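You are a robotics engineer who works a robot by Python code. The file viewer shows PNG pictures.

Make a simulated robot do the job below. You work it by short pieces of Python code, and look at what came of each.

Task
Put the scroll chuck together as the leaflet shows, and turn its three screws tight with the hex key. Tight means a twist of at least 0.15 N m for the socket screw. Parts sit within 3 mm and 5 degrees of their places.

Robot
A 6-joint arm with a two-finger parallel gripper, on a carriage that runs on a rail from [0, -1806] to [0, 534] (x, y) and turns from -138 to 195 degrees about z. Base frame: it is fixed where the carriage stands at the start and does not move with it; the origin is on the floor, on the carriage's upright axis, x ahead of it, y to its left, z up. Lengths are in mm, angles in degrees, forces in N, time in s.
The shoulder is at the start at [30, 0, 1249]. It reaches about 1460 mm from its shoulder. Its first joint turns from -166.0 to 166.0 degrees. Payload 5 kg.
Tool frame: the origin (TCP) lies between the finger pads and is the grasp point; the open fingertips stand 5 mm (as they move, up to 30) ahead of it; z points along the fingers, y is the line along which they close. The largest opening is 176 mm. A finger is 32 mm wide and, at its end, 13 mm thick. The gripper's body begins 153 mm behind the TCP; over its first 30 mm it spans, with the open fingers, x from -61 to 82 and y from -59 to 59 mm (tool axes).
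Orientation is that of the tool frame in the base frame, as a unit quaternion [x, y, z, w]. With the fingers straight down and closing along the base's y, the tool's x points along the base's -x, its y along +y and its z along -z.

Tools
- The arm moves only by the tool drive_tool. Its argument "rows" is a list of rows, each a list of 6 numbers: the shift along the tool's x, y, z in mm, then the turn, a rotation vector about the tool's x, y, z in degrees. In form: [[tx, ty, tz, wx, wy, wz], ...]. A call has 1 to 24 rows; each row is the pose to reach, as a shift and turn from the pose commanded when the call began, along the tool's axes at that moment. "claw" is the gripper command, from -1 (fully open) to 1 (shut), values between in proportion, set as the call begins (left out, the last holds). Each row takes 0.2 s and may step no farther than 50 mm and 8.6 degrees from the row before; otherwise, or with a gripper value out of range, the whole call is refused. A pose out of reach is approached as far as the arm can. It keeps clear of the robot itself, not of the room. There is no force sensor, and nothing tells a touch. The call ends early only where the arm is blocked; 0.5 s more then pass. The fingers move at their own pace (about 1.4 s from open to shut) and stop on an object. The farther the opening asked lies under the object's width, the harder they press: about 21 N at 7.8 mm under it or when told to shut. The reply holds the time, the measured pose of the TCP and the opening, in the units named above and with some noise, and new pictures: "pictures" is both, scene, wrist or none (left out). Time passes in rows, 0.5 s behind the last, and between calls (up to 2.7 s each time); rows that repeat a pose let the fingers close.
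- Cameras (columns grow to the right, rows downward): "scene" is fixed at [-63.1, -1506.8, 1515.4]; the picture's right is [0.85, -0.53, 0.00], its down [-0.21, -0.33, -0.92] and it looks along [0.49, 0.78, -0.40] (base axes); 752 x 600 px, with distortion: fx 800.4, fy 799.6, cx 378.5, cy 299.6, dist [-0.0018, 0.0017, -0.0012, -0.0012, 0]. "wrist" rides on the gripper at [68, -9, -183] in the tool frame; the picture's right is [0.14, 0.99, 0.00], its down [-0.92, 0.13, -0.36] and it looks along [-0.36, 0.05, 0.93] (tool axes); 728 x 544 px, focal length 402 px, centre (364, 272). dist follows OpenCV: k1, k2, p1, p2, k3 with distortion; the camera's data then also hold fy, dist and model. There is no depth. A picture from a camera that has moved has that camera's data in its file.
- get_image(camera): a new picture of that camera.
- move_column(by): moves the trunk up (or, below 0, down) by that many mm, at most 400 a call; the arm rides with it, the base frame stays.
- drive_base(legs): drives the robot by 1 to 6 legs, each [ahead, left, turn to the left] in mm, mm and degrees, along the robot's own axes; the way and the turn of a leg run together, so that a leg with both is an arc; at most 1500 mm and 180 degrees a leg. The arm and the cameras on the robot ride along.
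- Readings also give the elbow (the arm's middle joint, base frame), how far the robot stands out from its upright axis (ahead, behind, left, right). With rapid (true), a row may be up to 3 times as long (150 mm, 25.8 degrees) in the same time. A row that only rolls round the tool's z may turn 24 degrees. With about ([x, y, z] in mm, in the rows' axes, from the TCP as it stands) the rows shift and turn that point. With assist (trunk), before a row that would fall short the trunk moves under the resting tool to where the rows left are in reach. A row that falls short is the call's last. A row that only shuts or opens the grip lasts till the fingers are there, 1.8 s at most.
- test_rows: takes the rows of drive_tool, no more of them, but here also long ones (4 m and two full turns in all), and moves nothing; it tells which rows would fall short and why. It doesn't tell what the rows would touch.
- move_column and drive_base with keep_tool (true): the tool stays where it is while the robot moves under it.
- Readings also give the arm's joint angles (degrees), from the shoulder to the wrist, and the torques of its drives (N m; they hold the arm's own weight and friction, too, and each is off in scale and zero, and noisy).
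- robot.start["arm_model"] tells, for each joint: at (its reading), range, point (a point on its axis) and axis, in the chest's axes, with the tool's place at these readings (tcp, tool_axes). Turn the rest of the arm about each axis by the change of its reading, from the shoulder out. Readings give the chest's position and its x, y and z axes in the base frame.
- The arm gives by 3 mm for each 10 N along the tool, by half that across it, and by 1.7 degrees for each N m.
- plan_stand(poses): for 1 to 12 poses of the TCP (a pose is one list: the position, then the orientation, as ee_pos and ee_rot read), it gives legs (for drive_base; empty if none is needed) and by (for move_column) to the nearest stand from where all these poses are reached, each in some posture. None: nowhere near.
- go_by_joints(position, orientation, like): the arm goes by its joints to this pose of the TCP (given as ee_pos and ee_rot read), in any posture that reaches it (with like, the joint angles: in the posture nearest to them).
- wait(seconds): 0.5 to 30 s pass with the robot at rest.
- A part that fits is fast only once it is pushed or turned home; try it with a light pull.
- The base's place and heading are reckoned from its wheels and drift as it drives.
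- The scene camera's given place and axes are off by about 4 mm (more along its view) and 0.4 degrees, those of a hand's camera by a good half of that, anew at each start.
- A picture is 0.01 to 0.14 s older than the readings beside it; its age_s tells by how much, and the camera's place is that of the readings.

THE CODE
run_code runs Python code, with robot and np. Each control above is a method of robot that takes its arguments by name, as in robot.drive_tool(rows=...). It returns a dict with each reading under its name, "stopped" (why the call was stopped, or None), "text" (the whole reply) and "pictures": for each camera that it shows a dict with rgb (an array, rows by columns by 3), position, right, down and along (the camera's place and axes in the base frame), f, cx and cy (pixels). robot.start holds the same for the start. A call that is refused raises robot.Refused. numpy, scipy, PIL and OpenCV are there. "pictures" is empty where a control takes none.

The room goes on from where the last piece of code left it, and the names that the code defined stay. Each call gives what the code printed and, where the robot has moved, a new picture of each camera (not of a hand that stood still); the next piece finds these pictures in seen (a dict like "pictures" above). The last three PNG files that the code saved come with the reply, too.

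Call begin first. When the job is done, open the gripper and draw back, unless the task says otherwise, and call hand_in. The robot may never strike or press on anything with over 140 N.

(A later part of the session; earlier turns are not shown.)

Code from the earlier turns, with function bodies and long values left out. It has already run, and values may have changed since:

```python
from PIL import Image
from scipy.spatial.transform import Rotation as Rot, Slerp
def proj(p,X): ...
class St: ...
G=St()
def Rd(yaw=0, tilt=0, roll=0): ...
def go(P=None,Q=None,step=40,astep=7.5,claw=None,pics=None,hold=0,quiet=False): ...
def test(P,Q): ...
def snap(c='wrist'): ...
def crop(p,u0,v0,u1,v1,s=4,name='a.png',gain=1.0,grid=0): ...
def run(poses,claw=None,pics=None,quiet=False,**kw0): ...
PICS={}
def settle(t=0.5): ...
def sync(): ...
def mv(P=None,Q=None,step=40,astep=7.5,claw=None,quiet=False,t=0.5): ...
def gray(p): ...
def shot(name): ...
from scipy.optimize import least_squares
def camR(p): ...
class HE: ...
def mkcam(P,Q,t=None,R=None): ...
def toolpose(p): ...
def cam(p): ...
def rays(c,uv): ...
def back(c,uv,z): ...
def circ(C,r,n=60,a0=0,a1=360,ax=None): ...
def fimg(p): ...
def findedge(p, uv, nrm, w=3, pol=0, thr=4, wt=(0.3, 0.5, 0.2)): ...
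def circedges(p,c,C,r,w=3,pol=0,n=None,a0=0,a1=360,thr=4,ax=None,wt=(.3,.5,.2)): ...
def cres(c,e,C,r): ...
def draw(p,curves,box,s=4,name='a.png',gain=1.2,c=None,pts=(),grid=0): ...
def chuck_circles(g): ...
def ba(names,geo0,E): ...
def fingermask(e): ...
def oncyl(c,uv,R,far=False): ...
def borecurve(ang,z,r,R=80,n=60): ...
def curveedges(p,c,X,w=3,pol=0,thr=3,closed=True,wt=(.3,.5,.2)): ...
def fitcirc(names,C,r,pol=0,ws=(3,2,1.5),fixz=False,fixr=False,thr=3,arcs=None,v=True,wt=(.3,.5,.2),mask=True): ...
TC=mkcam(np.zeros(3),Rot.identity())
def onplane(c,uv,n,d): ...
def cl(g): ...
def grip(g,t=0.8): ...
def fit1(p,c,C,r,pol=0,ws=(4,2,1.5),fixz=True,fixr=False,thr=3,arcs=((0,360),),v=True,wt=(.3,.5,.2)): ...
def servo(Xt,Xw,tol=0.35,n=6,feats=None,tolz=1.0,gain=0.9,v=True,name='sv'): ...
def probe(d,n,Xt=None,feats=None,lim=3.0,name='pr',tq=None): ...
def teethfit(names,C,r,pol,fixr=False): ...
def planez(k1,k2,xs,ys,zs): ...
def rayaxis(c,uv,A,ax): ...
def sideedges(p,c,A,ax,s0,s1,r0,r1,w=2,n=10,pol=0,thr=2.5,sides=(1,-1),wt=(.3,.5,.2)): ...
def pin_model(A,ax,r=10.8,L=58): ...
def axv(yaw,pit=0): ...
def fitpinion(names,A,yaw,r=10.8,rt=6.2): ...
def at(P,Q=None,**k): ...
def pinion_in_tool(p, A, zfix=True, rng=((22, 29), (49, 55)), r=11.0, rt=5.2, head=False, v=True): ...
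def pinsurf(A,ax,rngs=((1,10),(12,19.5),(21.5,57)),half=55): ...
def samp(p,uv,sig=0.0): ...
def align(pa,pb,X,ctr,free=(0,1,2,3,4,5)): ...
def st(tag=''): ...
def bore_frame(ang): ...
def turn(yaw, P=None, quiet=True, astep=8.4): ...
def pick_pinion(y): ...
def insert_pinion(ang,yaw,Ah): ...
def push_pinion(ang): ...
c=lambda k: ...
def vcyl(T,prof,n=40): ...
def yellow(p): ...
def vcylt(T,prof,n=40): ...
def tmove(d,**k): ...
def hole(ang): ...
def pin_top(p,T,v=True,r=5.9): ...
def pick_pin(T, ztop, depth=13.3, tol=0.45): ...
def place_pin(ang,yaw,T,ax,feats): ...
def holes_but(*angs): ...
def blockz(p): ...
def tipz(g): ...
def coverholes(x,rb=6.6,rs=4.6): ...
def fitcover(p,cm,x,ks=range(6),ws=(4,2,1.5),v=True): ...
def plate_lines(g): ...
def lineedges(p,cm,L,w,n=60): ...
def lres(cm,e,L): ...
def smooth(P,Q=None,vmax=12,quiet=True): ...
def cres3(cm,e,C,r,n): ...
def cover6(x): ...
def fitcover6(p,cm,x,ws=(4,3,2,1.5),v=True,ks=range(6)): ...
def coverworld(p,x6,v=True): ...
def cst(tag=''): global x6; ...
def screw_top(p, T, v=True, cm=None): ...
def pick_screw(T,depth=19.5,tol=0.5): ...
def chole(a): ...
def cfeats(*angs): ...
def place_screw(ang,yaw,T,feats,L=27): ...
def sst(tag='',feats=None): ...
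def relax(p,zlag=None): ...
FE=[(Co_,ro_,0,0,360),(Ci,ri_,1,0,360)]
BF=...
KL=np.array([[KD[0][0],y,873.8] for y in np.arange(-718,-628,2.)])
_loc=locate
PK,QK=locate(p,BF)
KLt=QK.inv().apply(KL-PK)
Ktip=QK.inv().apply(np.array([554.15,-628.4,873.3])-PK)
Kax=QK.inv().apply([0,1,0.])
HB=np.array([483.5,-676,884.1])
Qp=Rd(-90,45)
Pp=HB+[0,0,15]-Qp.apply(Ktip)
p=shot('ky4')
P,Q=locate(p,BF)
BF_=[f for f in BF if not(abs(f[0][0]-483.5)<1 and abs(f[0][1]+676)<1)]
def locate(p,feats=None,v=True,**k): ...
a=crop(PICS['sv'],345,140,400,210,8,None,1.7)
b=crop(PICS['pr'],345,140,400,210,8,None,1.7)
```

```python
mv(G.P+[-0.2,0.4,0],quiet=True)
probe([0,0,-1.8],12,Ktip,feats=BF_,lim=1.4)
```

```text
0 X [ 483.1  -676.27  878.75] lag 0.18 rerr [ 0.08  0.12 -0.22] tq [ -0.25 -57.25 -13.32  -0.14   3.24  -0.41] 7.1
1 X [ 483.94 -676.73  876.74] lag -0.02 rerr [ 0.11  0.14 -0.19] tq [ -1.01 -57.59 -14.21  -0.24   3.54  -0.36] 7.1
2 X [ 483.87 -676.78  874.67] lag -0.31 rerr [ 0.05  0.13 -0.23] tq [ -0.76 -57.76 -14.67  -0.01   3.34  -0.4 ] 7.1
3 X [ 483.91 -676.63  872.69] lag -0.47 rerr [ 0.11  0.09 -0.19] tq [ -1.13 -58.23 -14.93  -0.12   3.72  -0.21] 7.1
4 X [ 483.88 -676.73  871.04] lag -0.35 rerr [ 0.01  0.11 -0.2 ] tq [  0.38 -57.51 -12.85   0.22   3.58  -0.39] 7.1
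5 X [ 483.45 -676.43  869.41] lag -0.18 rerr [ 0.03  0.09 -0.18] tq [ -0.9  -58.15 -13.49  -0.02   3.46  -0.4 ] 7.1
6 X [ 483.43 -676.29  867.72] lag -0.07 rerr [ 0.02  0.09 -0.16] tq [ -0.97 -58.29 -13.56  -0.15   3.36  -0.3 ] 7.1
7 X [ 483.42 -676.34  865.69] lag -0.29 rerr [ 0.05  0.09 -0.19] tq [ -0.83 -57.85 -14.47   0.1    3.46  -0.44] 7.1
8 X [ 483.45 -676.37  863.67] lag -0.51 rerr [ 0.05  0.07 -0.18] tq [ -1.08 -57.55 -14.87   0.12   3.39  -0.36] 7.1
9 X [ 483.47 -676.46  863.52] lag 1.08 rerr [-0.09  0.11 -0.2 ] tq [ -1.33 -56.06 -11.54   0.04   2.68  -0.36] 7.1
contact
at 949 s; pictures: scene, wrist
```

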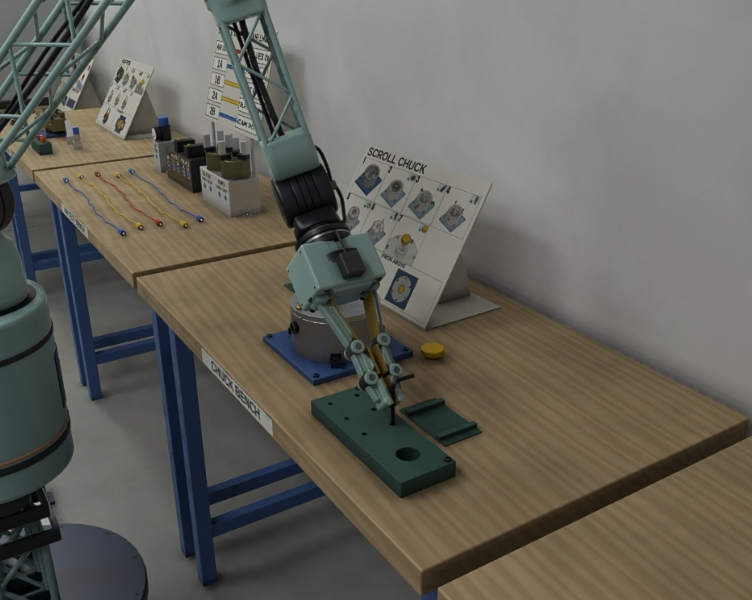

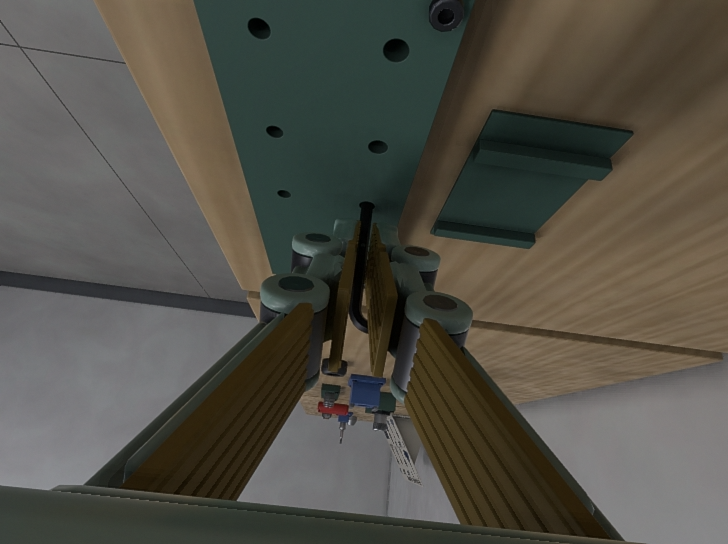

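```python
mv(G.P+[0,0,1.2],quiet=True); PBc=G.P.copy()
grip(12,0.6); grip(30,1.5)
p=shot('ky5'); locate(p,BF_)
tmove([0,0,-40],step=8,quiet=True)
p=shot('ky6'); locate(p,BF_)
mv(G.P+[0,0,50],quiet=True)
at([484,-676,1030],Rd(-90,0),quiet=True); G.yaw=-90; mv(claw=cl(60),quiet=True)
at([490,-690,1000],quiet=True); p=shot('ky7'); locate(p,BF_)
at([484,-676,1005],quiet=True); turn(0); p=shot('ky8'); locate(p,BF_)
ims=[]
for k in('ky6','ky7','ky8'):
    u,v=np.round(proj(c(k),HB+[10,0,40])); ims.append(crop(PICS[k],u-60,v-85,u+60,v+85,4,None,1.7,20))
Image.fromarray(np.hstack(ims)).save('a.png')
```

```text
gap 12.4
gap 30.4
loc [ 484.08 -654.32  932.84] d [ 0.55 -0.63 -0.7   0.03 -0.06  0.04] sd [0.05 0.08 0.08] n 6 [] mad 0.14 vs cmd [-1.46 -1.29 -0.11] [-0.12  0.06 -0.1 ]
loc [ 484.08 -625.66  960.02] d [ 0.22 -0.29 -1.2   0.   -0.02  0.07] sd [0.07 0.1  0.13] n 6 [] mad 0.14 vs cmd [-1.46 -0.91 -1.22] [-0.12  0.06 -0.09]
loc [ 489.67 -688.86  998.46] d [ 0.59  0.28 -0.68 -0.03 -0.   -0.04] sd [0.16 0.14 0.11] n 6 [] mad 0.11 vs cmd [-2.33  0.24 -0.84] [ 0.05 -0.05  0.08]
loc [ 483.92 -676.9  1003.94] d [-0.1   0.04 -0.88 -0.03 -0.02 -0.04] sd [0.16 0.15 0.11] n 6 [] mad 0.13 vs cmd [-2.08 -1.8  -0.36] [0.07 0.1  0.03]
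at 965 s; pictures: scene, wrist, a.png
```

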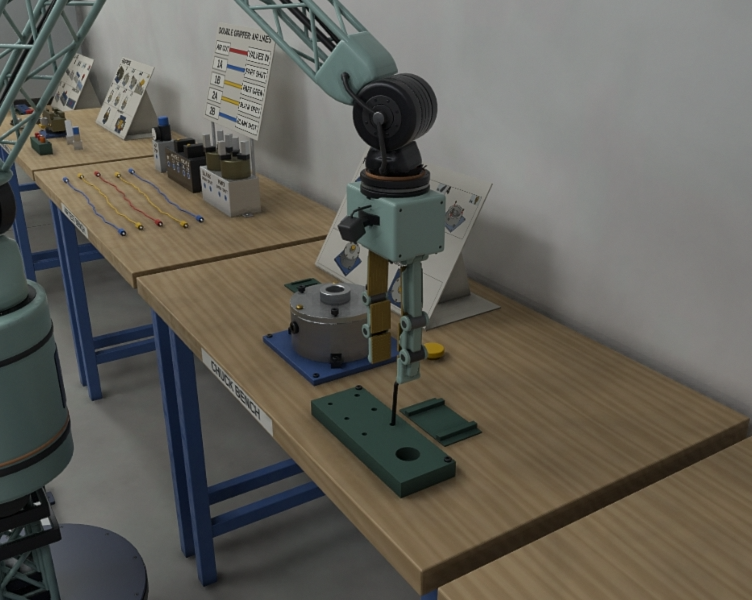

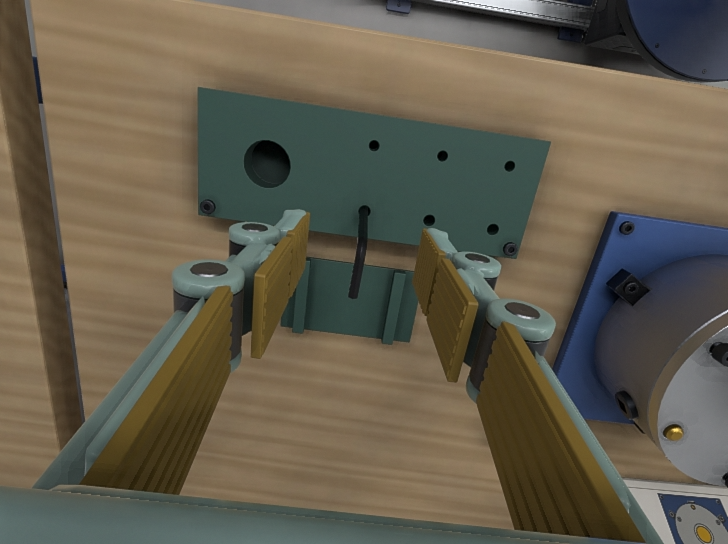

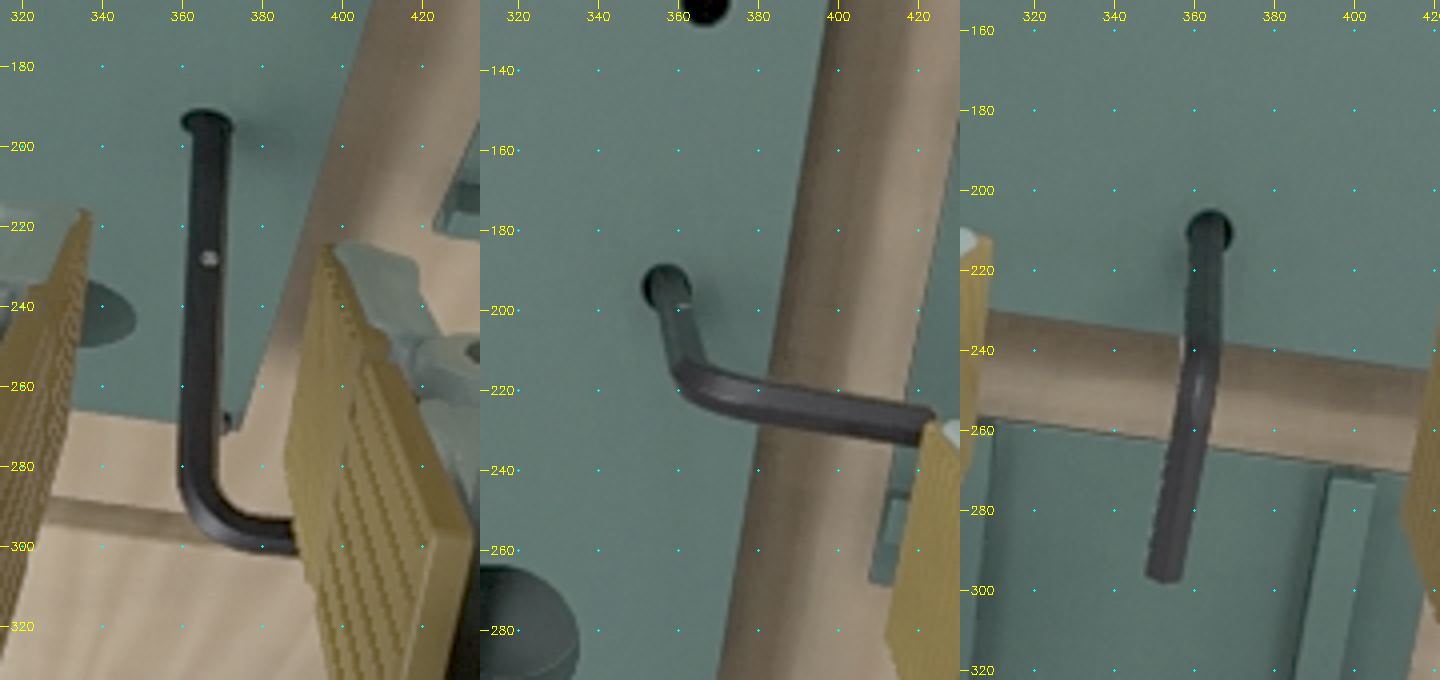

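```python
def fitrod(views,A,ax,r=3.3,ws=(5,3,1.5)):
    # views: (picture, camera, s0, s1); rod through A with direction near ax (mostly along z)
    x=np.array([A[0],A[1],ax[0]/ax[2],ax[1]/ax[2],r]); sg=np.sign(ax[2])
    mk=lambda x:(np.array([x[0],x[1],A[2]]),sg*np.array([x[2],x[3],1])/np.linalg.norm([x[2],x[3],1]))
    for w in ws:
        E=[(cm,sideedges(p,cm,*mk(x),s0,s1,x[4],x[4],w,n=25,pol=1,thr=4)) for p,cm,s0,s1 in views]
        s=least_squares(lambda x:np.concatenate([np.abs(rayaxis(cm,e,*mk(x))[0])-x[4] for cm,e in E if len(e)]),x,loss='cauchy',f_scale=.2); x=s.x
    print('rod',x[:2],np.degrees(np.arctan(x[2:4])),x[4].round(2),np.median(np.abs(s.fun)).round(2),[len(e) for _,e in E]); return mk(x)
Ak,axk=fitrod([(PICS['ky6'],c('ky6'),5,60),(PICS['ky7'],c('ky7'),10,55),(PICS['ky8'],c('ky8'),10,55)],HB+[1,0,0],np.array([0.1,0,1]))
Ktw=Ak+axk*(863.6-Ak[2])/axk[2]; print(Ktw,Ktw+axk*92)
sh=np.array([axk[2],0,-axk[0]])
M=[np.array([Ktw+axk*s for s in np.arange(0,92,2.)]+[Ktw+axk*92+sh*s for s in np.arange(0,35,2.)])]
ims=[]
for k in('ky6','ky7','ky8'):
    u,v=np.round(proj(c(k),HB+[10,0,40])); ims.append(draw(PICS[k],M,(u-60,v-85,u+60,v+85),4,None,1.7))
Image.fromarray(np.hstack(ims)).save('a.png')
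```

```text
rod [ 484.5  -676.45] [ 3.45 -0.14] 3.13 0.08 [50, 43, 50]
[ 483.26 -676.4   863.6 ] [ 488.79 -676.63  955.43]
at 965 s; pictures: a.png
```

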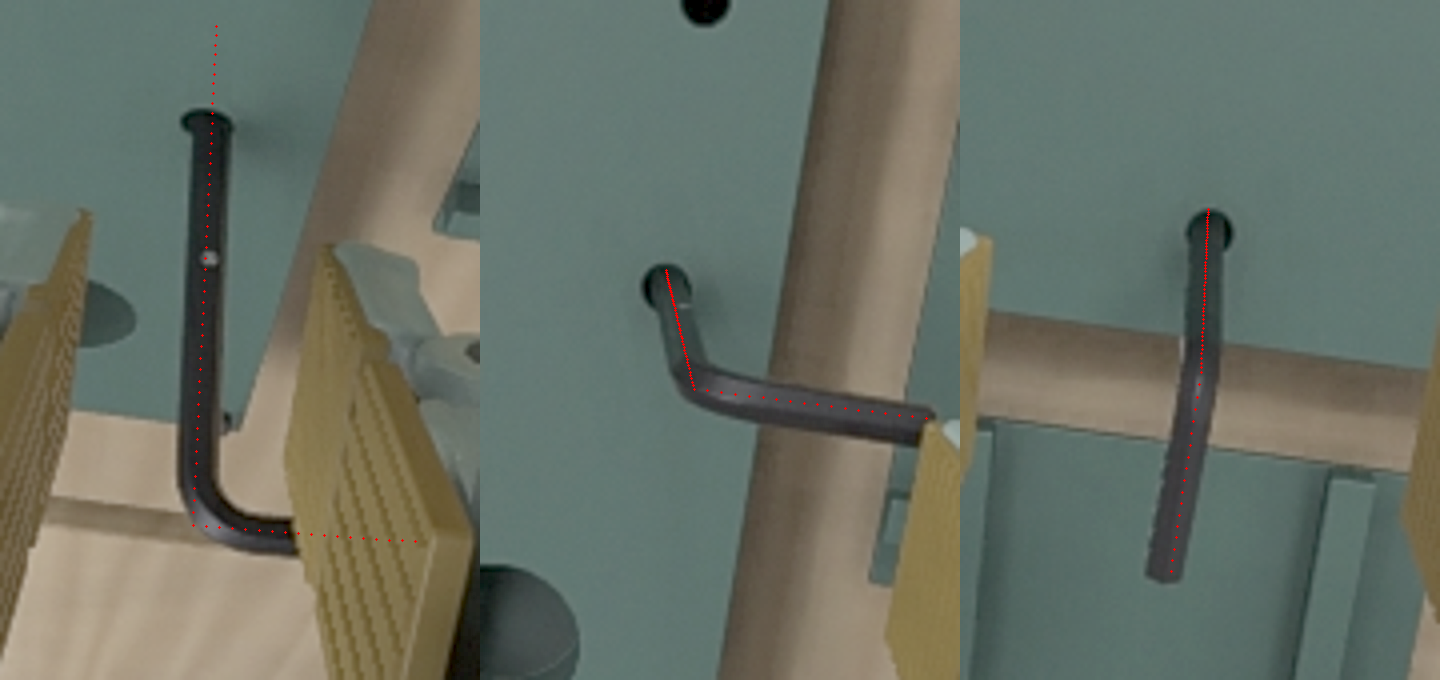

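```python
Qg=Rot.from_euler('y',3.45-0.1,degrees=True)*Rd(-1.0); print(Qg.apply([0,0,1]),axk)
mv(claw=cl(22),quiet=True)
at(Ktw+axk*135,Qg,step=10,quiet=True)
servo([0,0,135],Ktw,tol=0.8,tolz=1.5,n=3,feats=BF_)
tmove([0,0,38.5],step=6,quiet=True)
servo([0,0,96.5],Ktw,tol=0.4,tolz=0.8,n=10,gain=0.75,feats=BF_)
p=PICS['sv']; print(p['Qf'].inv().apply(Ktw-p['Pf']),np.degrees(p['Qf'].inv().apply(-axk)))
draw(p,M,(325,190,405,350),6,gain=1.7);
```

```text
[-0.06  0.   -1.  ] [ 0.06 -0.    1.  ]
servo 0 err [-0.42  1.82  1.27] rerr [-0.11  0.07 -0.06] cmd [ 493.38 -675.84  997.66]
servo 1 err [ 0.19 -0.26  0.26] rerr [-0.13  0.06 -0.05] cmd [ 493.  -674.2  998.8]
servo 0 err [ 0.02 -0.43 -0.81] rerr [-0.05  0.06 -0.06] cmd [ 490.75 -674.2   960.36]
servo 1 err [0.58 0.42 0.15] rerr [-0.07  0.03 -0.04] cmd [ 490.77 -674.52  959.76]
servo 2 err [ 0.02 -0.45  1.11] rerr [-0.11  0.02 -0.05] cmd [ 491.2  -674.21  959.76]
servo 3 err [-0.78  0.06  0.14] rerr [-0.06  0.11 -0.06] cmd [ 491.21 -674.54  960.59]
servo 4 err [ 0.11 -0.47  0.08] rerr [-0.09  0.06 -0.05] cmd [ 490.63 -674.49  960.59]
servo 5 err [0.62 0.37 0.14] rerr [-0.07  0.06 -0.05] cmd [ 490.72 -674.85  960.59]
servo 6 err [ 0.1  -0.47  0.08] rerr [-0.1   0.08 -0.05] cmd [ 491.18 -674.57  960.59]
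servo 7 err [ 0.09 -0.46  0.1 ] rerr [-0.1   0.08 -0.05] cmd [ 491.26 -674.92  960.59]
servo 8 err [-0.22  0.93  0.12] rerr [-0.07  0.06 -0.06] cmd [ 491.33 -675.26  960.59]
servo 9 err [-0.76  0.08  0.07] rerr [-0.07  0.06 -0.06] cmd [ 491.16 -674.56  960.59]
[ 0.76  0.06 96.48] [ 0.04  0.21 57.3 ]
at 980 s; pictures: scene, wrist, a.png
```

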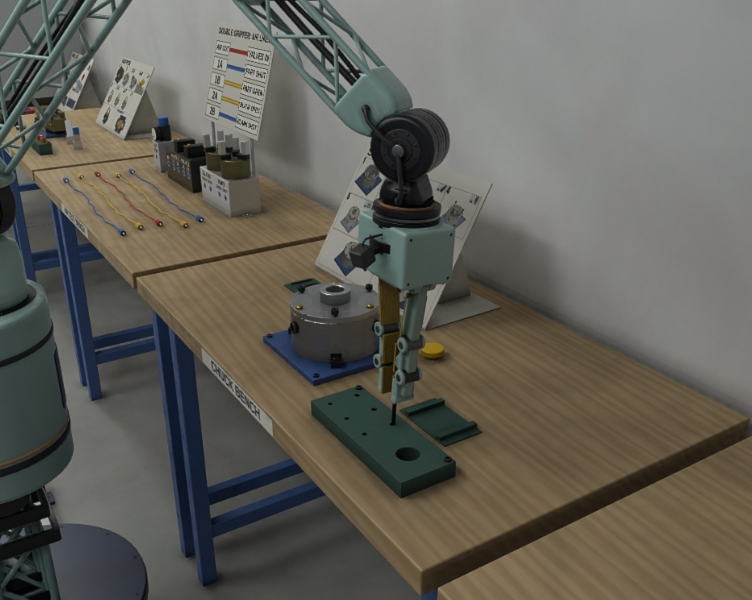

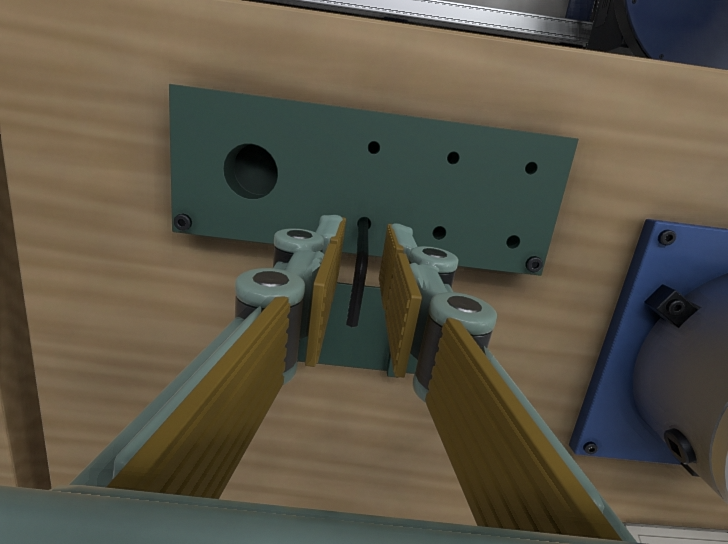

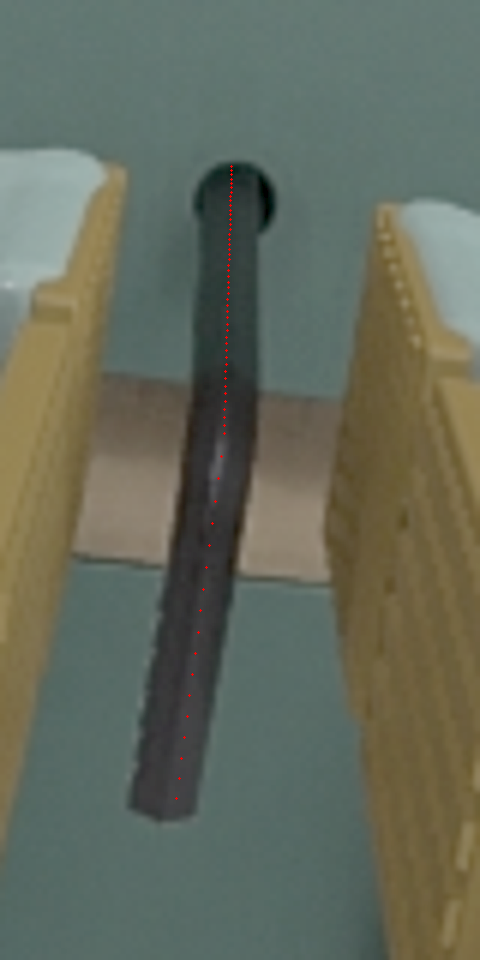

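```python
for i in range(10):
    p=shot('sv'); P,Q=locate(p,BF_,v=False); t=Q.inv().apply(Ktw-P); print(t)
    if abs(t[0])<0.25 and abs(t[1])<0.55: break
    tmove([t[0]*0.6,t[1]*0.4,0],quiet=True)
PGc=G.P.copy()
grip(11,0.5); grip(-5,1.0)
p=shot('kg0'); P,Q=locate(p,BF_); Kt=Q.inv().apply(Ktw-P); print(Kt)
tmove([0,0,-35],step=4,quiet=True)
p=shot('kg1')
Mt=[np.array([Kt-[0,0,s] for s in np.arange(0,94,3.)]),circ(Kt,3.3)]
mv([G.P[0],G.P[1],1100],Rd(0),quiet=True); G.yaw=0
p=shot('kg2')
Image.fromarray(np.hstack([draw(PICS[k],Mt,(340,200,390,290),8,None,gain=1.7,c=TC) for k in('kg0','kg1','kg2')])).save('a.png')
```

```text
[ 0.76  0.07 96.48]
[-0.16 -0.44 96.43]
gap 11.6
gap 6.1
loc [ 488.94 -675.84  959.77] d [-0.05  0.63 -0.71 -0.02 -0.03 -0.03] sd [0.1  0.1  0.09] n 6 [] mad 0.11 vs cmd [-1.77 -1.31 -0.85] [-0.07  0.1  -0.04]
[-0.13 -0.45 96.34]
at 988 s; pictures: scene, wrist, a.png
```

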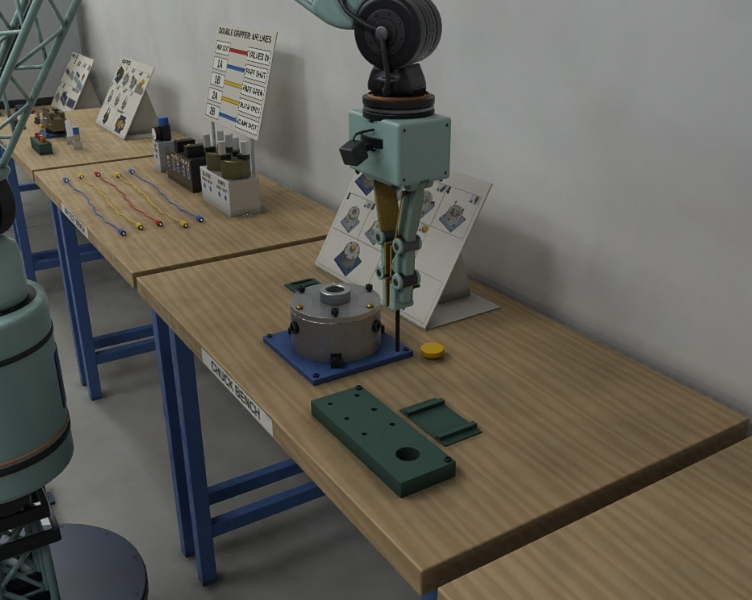

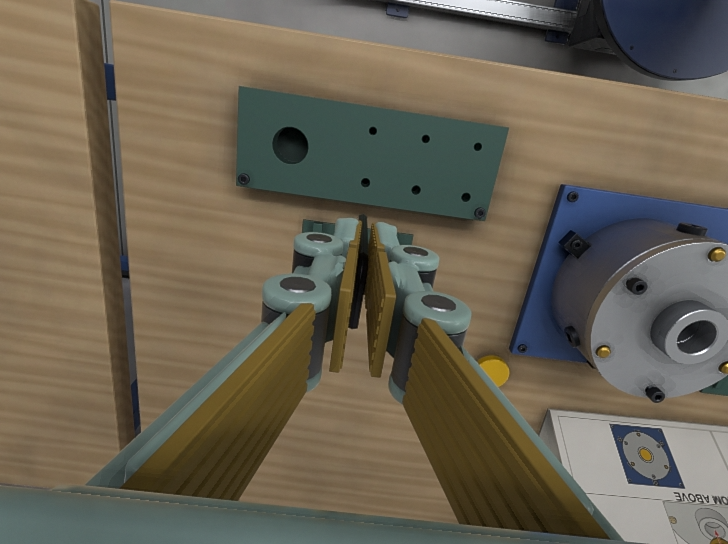

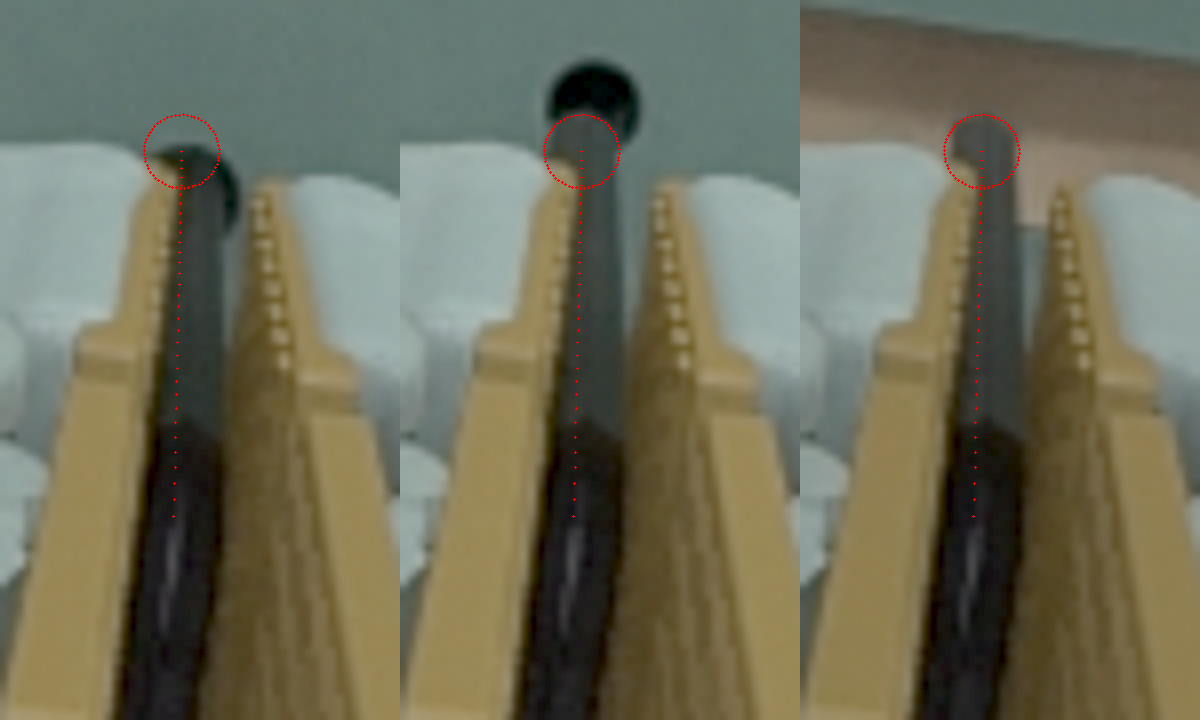

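```python
def key_tip(p,K,v=True):
    K=np.array(K,float)
    for w in(3,1.5):
        e=circedges(p,TC,K,3.3,w=w,a0=-25,a1=25,n=7,thr=2.5,pol=1)
        if len(e)>=4:
            X=back(TC,e,K[2]); K[0]+=np.median(np.hypot(*(X-K)[:,:2].T)-3.3)
        e2=sideedges(p,TC,K,np.array([0,0,-1.]),2,22,3.0,3.0,w,n=10,pol=1,thr=2.5,sides=(1,-1))
        d,s=rayaxis(TC,e2,K,np.array([0,0,-1.])); X=onplane(TC,e2,[1,0,0],K[0]+1.0); y=X[X[:,1]>K[1],1]
        if len(y)>=4: K[1]=np.median(y)-3.05
    if v: print('key tip',K,len(e),len(y))
    return K
for k in('kg1','kg2'): key_tip(PICS[k],[-0.13,-0.1,96.35])
Kt=np.array([-0.13,-0.1,96.35])
def sock(a,z): h=hole(a); h[2]=z; return h
S=sock(0,969.5)
turn(60,S+[0,0,96.35+25]); turn(135); print(G.last['joint angles'])
at(S+[0,0,96.35+5],step=5)
p=shot('sv'); locate(dict(p),[]); locate(dict(p),FE,plate=False); locate(p,FE); key_tip(p,Kt)
a=draw(p,[p['Pf']+p['Qf'].apply(circ(Kt,3.3)),circ(S,6.5),circ(S,3.5)],(340,195,390,245),10,None,gain=1.7)
Image.fromarray(np.hstack([a,crop(p,340,195,390,245,10,None,gain=1.7)])).save('a.png')
```

```text
key tip [-0.13 -0.58 96.35] 0 10
key tip [-0.36 -0.56 96.35] 7 10
[32.0, 25.3, 0.0, 104.3, -0.1, 50.6, -166.7]
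t 994.0 pos [ 631.9 -375.  1071. ] err [0.29 0.07 0.85] rerr [-0.06  0.15 -0.28] gap 6.1 stop None
loc [ 630.63 -375.99 1071.22] d [-1.19 -0.37  0.04 -0.03  0.06 -0.01] sd [0.44 0.29 0.31] n 0 [6, 40, 8] mad 0.05 vs cmd [-0.98 -0.92  1.07] [-0.07  0.19 -0.29]
loc [ 630.91 -376.5  1072.02] d [-0.91 -0.89  0.84 -0.    0.03  0.01] sd [0.16 0.2  0.24] n 1 [] mad 0.09 vs cmd [-0.7  -1.43  1.87] [-0.04  0.16 -0.27]
loc [ 630.91 -376.91 1071.53] d [-0.9  -1.3   0.35  0.19  0.12 -0.02] sd [0.14 0.16 0.2 ] n 1 [6, 40, 8] mad 0.11 vs cmd [-0.69 -1.85  1.38] [ 0.15  0.25 -0.3 ]
key tip [-0.61 -0.12 96.35] 5 7
at 994 s; pictures: scene, wrist, a.png
```

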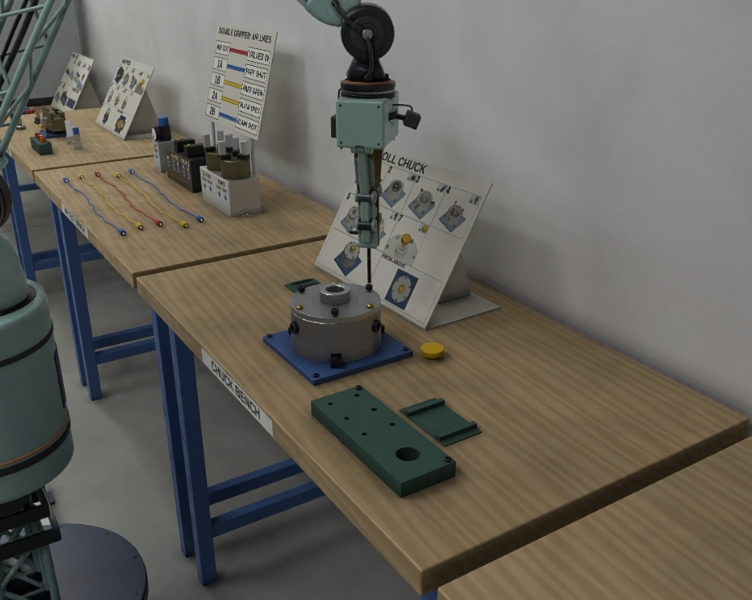

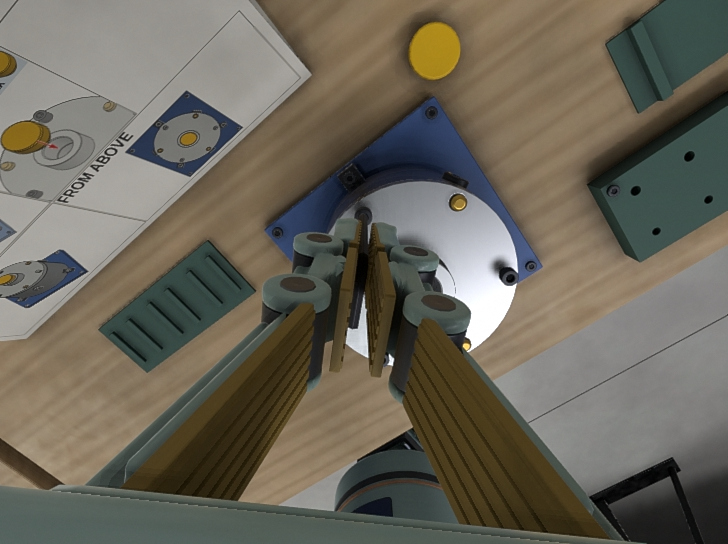

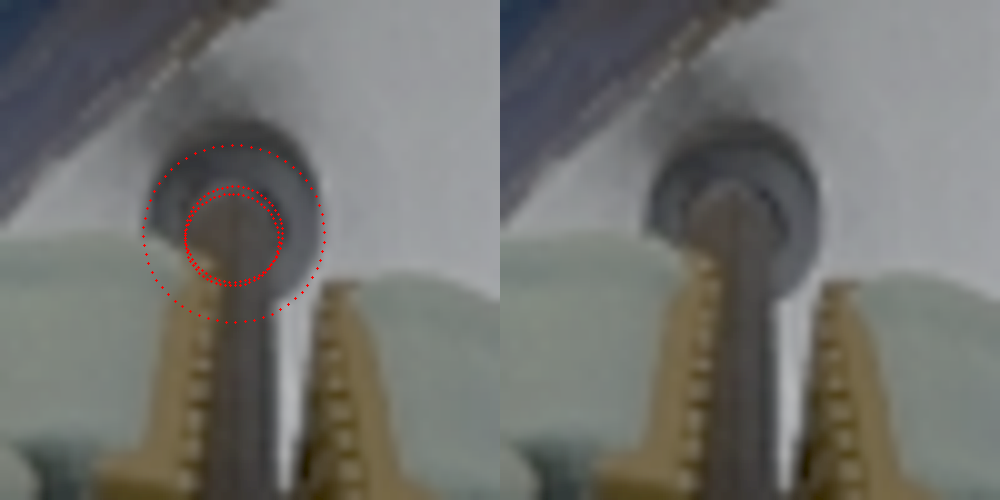

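```python
Kt=np.array([-0.25,-0.3,96.35]); Xt=Kt
def tq(n=6):
    return np.mean([robot.wait(seconds=0.5)['joint torques'] for i in range(n)],0)
def kst(tag='',v=True):
    p=shot('pr'); P,Q=locate(p,FE,v=False); X=P+Q.apply(Kt)
    if v: print(tag,'yaw',G.yaw,'tip-S',X-S,'lag',round((P-G.P)[2],2),'rz',(Q*G.R.inv()).as_rotvec(degrees=True)[2].round(2),'tq',np.array(G.last['joint torques'])[[1,3,6]],G.last['finger_gap'])
    return X-S,(P-G.P)[2],p
servo(Kt,S+[0,0,1.5],tol=0.45,tolz=0.9,n=10,gain=0.75,feats=FE)
e,l0,p=kst(); ims=[crop(p,345,200,385,240,6,None,1.8)]
for i in range(6):
    mv(G.P+[0,0,-1.0],quiet=True); e,l,p=kst(i); l0=min(l0,l)
    if l-l0>1.0: break
ims.append(crop(p,345,200,385,240,6,None,1.8))
Image.fromarray(np.hstack(ims)).save('a.png')
```

```text
servo 0 err [-0.96  0.26 -4.1 ] rerr [ 0.14  0.24 -0.3 ] cmd [ 631.61 -375.07 1070.15]
servo 1 err [-0.18 -0.22 -1.1 ] rerr [ 0.16  0.27 -0.31] cmd [ 630.89 -374.87 1067.15]
servo 2 err [-0.17 -0.27  0.15] rerr [ 0.15  0.27 -0.3 ] cmd [ 630.76 -375.04 1066.33]
 yaw 135 tip-S [0.17 0.27 1.38] lag 0.9 rz -0.3 tq [-53.44 -22.31  -0.42] 6.1
0 yaw 135 tip-S [-0.41 -0.57  1.29] lag 1.81 rz -0.3 tq [-53.47 -20.83  -0.4 ] 6.1
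1 yaw 135 tip-S [-0.41 -0.57  1.  ] lag 2.52 rz -0.3 tq [-50.77 -19.48  -0.21] 6.1
at 998 s; pictures: scene, wrist, a.png
```

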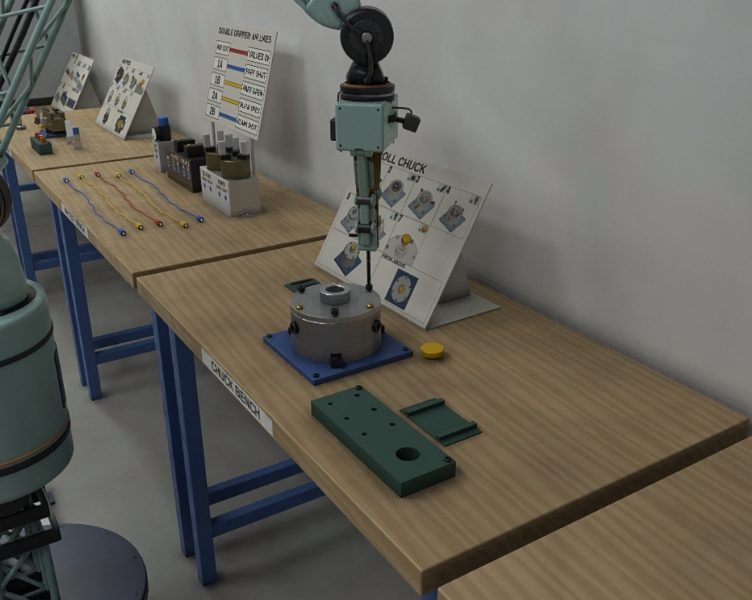

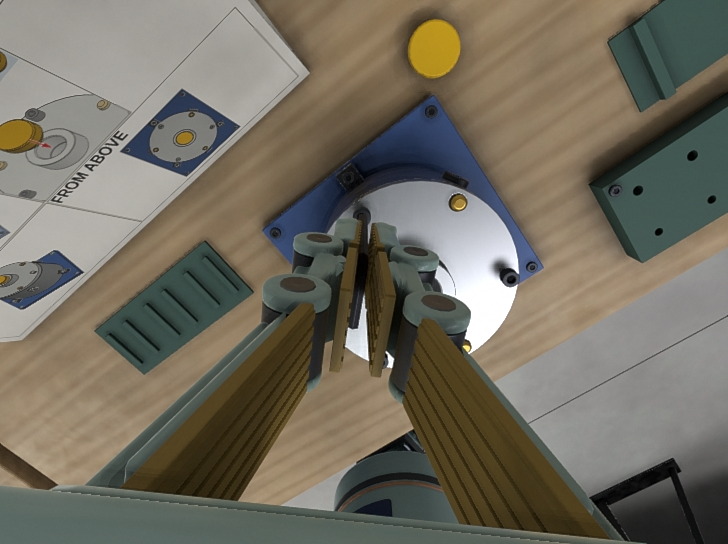

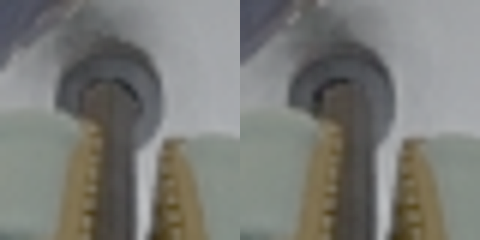

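```python
def find_hex(ztouch,n=14,dy=-10,tol=0.35):
    for i in range(n):
        e,l,p=kst(i)
        if e[2]<ztouch-0.7: return True
        for j in range(3):
            if np.hypot(*e[:2])<tol: break
            mv(G.P+np.r_[np.clip(-e[:2]*0.7,-.6,.6),0],quiet=True); e,l,p=kst('  c',v=False)
            if e[2]<ztouch-0.7: kst('in'); return True
        turn(G.yaw+dy)
    return False
ok=find_hex(1.0); print(ok)
if ok:
    for i in range(7):
        mv(G.P+[0,0,-1.0],quiet=True); e,l,p=kst(i)
        if l>2.3: break
crop(PICS['pr'],345,200,385,240,8,'a.png',1.8);
```

```text
0 yaw 135 tip-S [-0.4  -0.56  0.95] lag 2.47 rz -0.3 tq [-50.77 -19.48  -0.21] 6.1
1 yaw 125 tip-S [0.3  0.23 1.34] lag 2.86 rz 0.04 tq [-50.4  -19.33  -0.59] 6.1
2 yaw 115 tip-S [ 0.8  -0.21  1.77] lag 3.29 rz -0.04 tq [-51.43 -20.41  -0.33] 6.1
3 yaw 105 tip-S [-0.46  0.05 -0.13] lag 1.38 rz 0.06 tq [-50.67 -19.92  -0.48] 6.1
True
0 yaw 105 tip-S [-0.39 -0.02 -0.26] lag 2.26 rz 0.08 tq [-49.83 -19.04  -0.42] 6.1
1 yaw 105 tip-S [-0.35 -0.04 -0.34] lag 3.18 rz 0.08 tq [-48.3  -19.44  -0.53] 6.1
at 1009 s; pictures: scene, wrist, a.png
```

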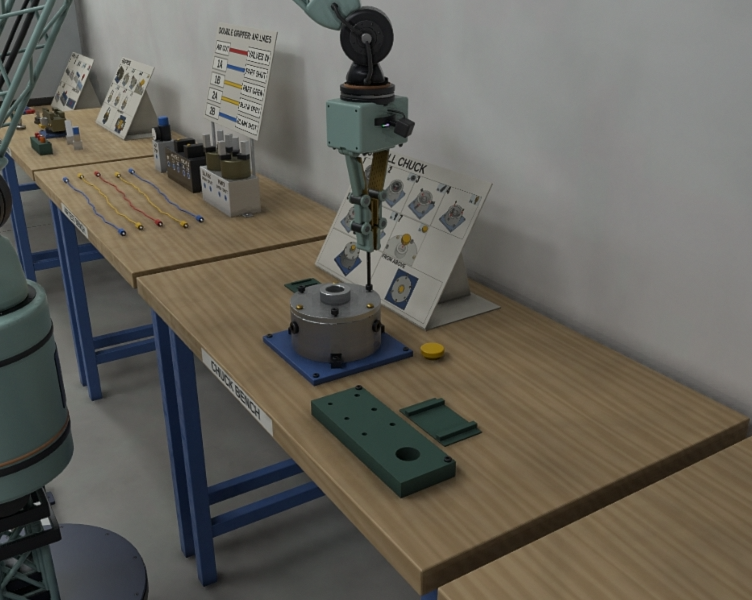

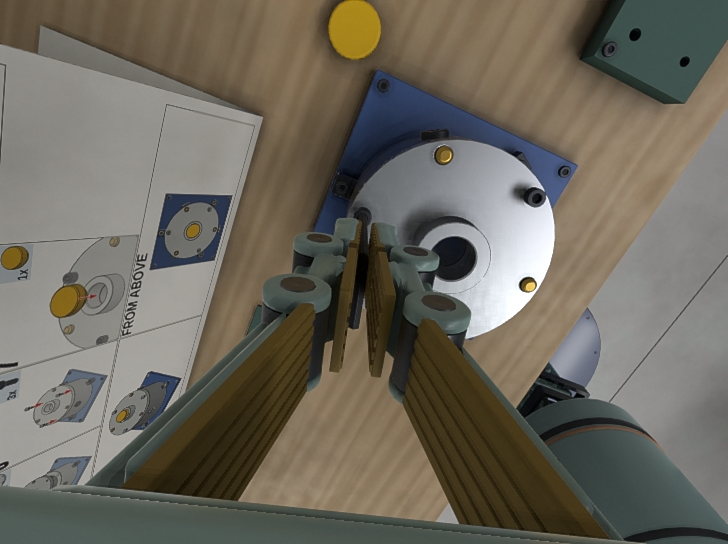

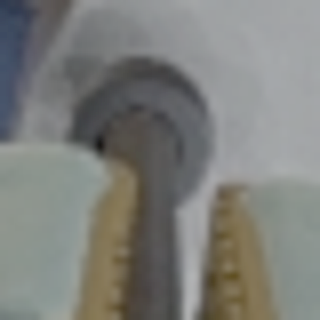

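```python
for i in range(9):
    turn(G.yaw-8); e,l,p=kst(i)
    if l<1.7:
        for j in range(6):
            mv(G.P+[0,0,-1.0],quiet=True); e,l,p=kst(' d')
            if l>2.3: break
crop(PICS['pr'],345,200,385,240,8,'a.png',1.8);
```

```text
0 yaw 97 tip-S [-0.33 -0.57 -0.18] lag 3.34 rz -0.15 tq [-49.61 -19.73  -0.34] 6.1
1 yaw 89 tip-S [-0.31 -0.61 -0.26] lag 3.25 rz 0.09 tq [-48.3  -17.08  -0.37] 6.1
2 yaw 81 tip-S [-0.6  -0.78 -0.32] lag 3.2 rz -0.21 tq [-49.67 -18.42  -0.53] 6.1
3 yaw 73 tip-S [-0.9  -0.61 -2.71] lag 0.81 rz -0.09 tq [-53.52 -19.39  -0.39] 6.1
 d yaw 73 tip-S [-0.83 -0.69 -3.55] lag 0.97 rz -0.11 tq [-52.73 -20.67  -0.45] 6.1
 d yaw 73 tip-S [-0.9  -0.62 -4.33] lag 1.19 rz -0.11 tq [-52.93 -19.51  -0.46] 6.1
 d yaw 73 tip-S [-0.87 -0.62 -4.45] lag 2.07 rz -0.1 tq [-48.96 -17.74  -0.47] 6.1
 d yaw 73 tip-S [-0.84 -0.62 -4.43] lag 3.09 rz -0.1 tq [-49.72 -17.84  -0.39] 6.1
4 yaw 65 tip-S [-0.51 -0.68 -4.57] lag 2.94 rz 0.26 tq [-49.93 -18.78  -0.4 ] 6.1
5 yaw 57 tip-S [-0.38 -0.7  -4.49] lag 3.03 rz 0.07 tq [-48.16 -17.41  -0.51] 6.1
6 yaw 49 tip-S [-0.38 -0.66 -4.55] lag 2.97 rz -0.08 tq [-48.21 -17.61  -0.52] 6.1
7 yaw 41 tip-S [-0.41 -0.64 -4.55] lag 2.97 rz -0.08 tq [-47.07 -18.39  -0.32] 6.1
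8 yaw 33 tip-S [-0.44 -0.58 -4.49] lag 3.03 rz 0.01 tq [-47.77 -18.62  -0.39] 6.1
at 1023 s; pictures: scene, wrist, a.png
```

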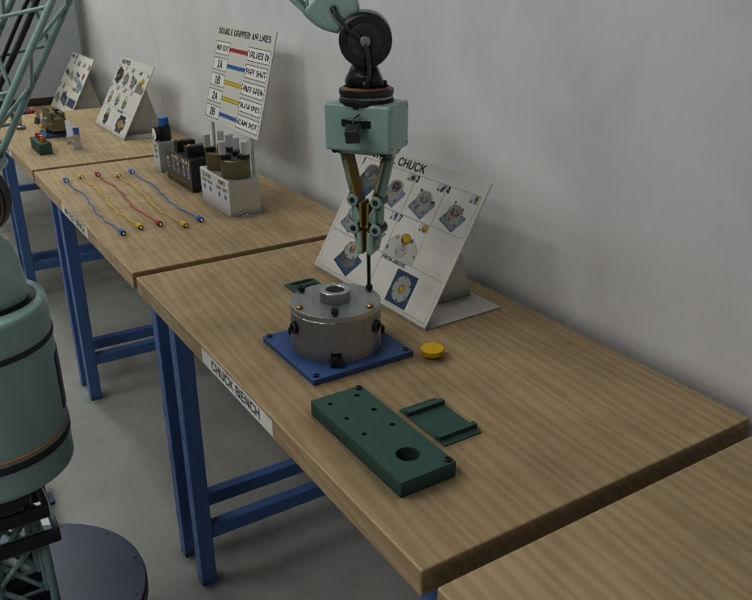

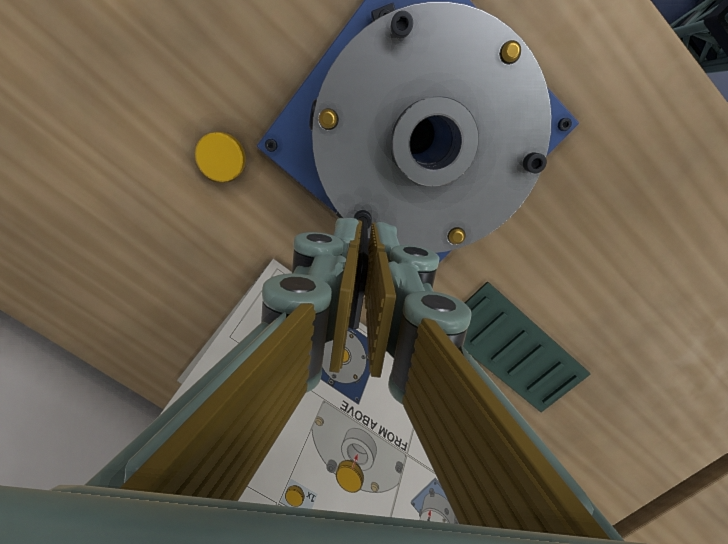

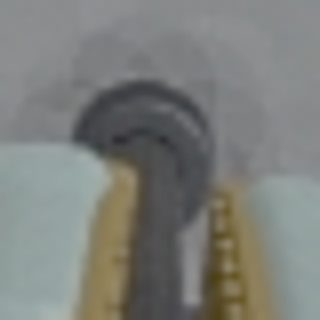

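```python
mv(G.P+[0.3,0.5,0.3],quiet=True)
def stroke(yend,dy=26):
    while G.yaw>yend+1e-6:
        turn(max(yend,G.yaw-dy)); e,l,p=kst()
        if G.last['finger_gap']>6.7 or abs(G.last['joint torques'][6]+0.41)>0.27: print('resistance'); return True
    return False
print(stroke(-199)); print(G.last['joint angles'])
```

```text
yaw 7 tip-S [-0.79 -0.19 -4.53] lag 2.7 rz 0.01 tq [-49.82 -17.08  -0.41] 6.1
 yaw -19 tip-S [-0.73  0.13 -4.63] lag 2.59 rz 0.09 tq [-49.72 -18.96  -0.28] 6.1
 yaw -45 tip-S [-1.03  0.34 -4.69] lag 2.53 rz 0.13 tq [-49.86 -19.21  -0.36] 6.1
 yaw -71 tip-S [-0.63  0.79 -5.  ] lag 2.22 rz -0.03 tq [-49.22 -19.22  -0.41] 6.1
 yaw -97 tip-S [-0.51  0.57 -5.04] lag 2.18 rz -0.14 tq [-51.19 -19.9   -0.38] 6.1
 yaw -123 tip-S [-0.61  0.18 -5.41] lag 1.81 rz 0.14 tq [-49.16 -18.07  -0.46] 6.1
 yaw -149 tip-S [ 0.01  0.51 -4.98] lag 2.24 rz -0.1 tq [-51.03 -19.17  -0.34] 6.1
 yaw -175 tip-S [-0.32  0.4  -5.08] lag 2.15 rz -0.04 tq [-50.97 -19.5   -0.37] 6.1
 yaw -199 tip-S [-0.18  0.38 -5.16] lag 2.06 rz 0.08 tq [-51.23 -18.7   -0.49] 6.1
False
[32.1, 26.6, 0.0, 106.4, 0.0, 46.9, 166.9]
at 1035 s; pictures: scene, wrist
```

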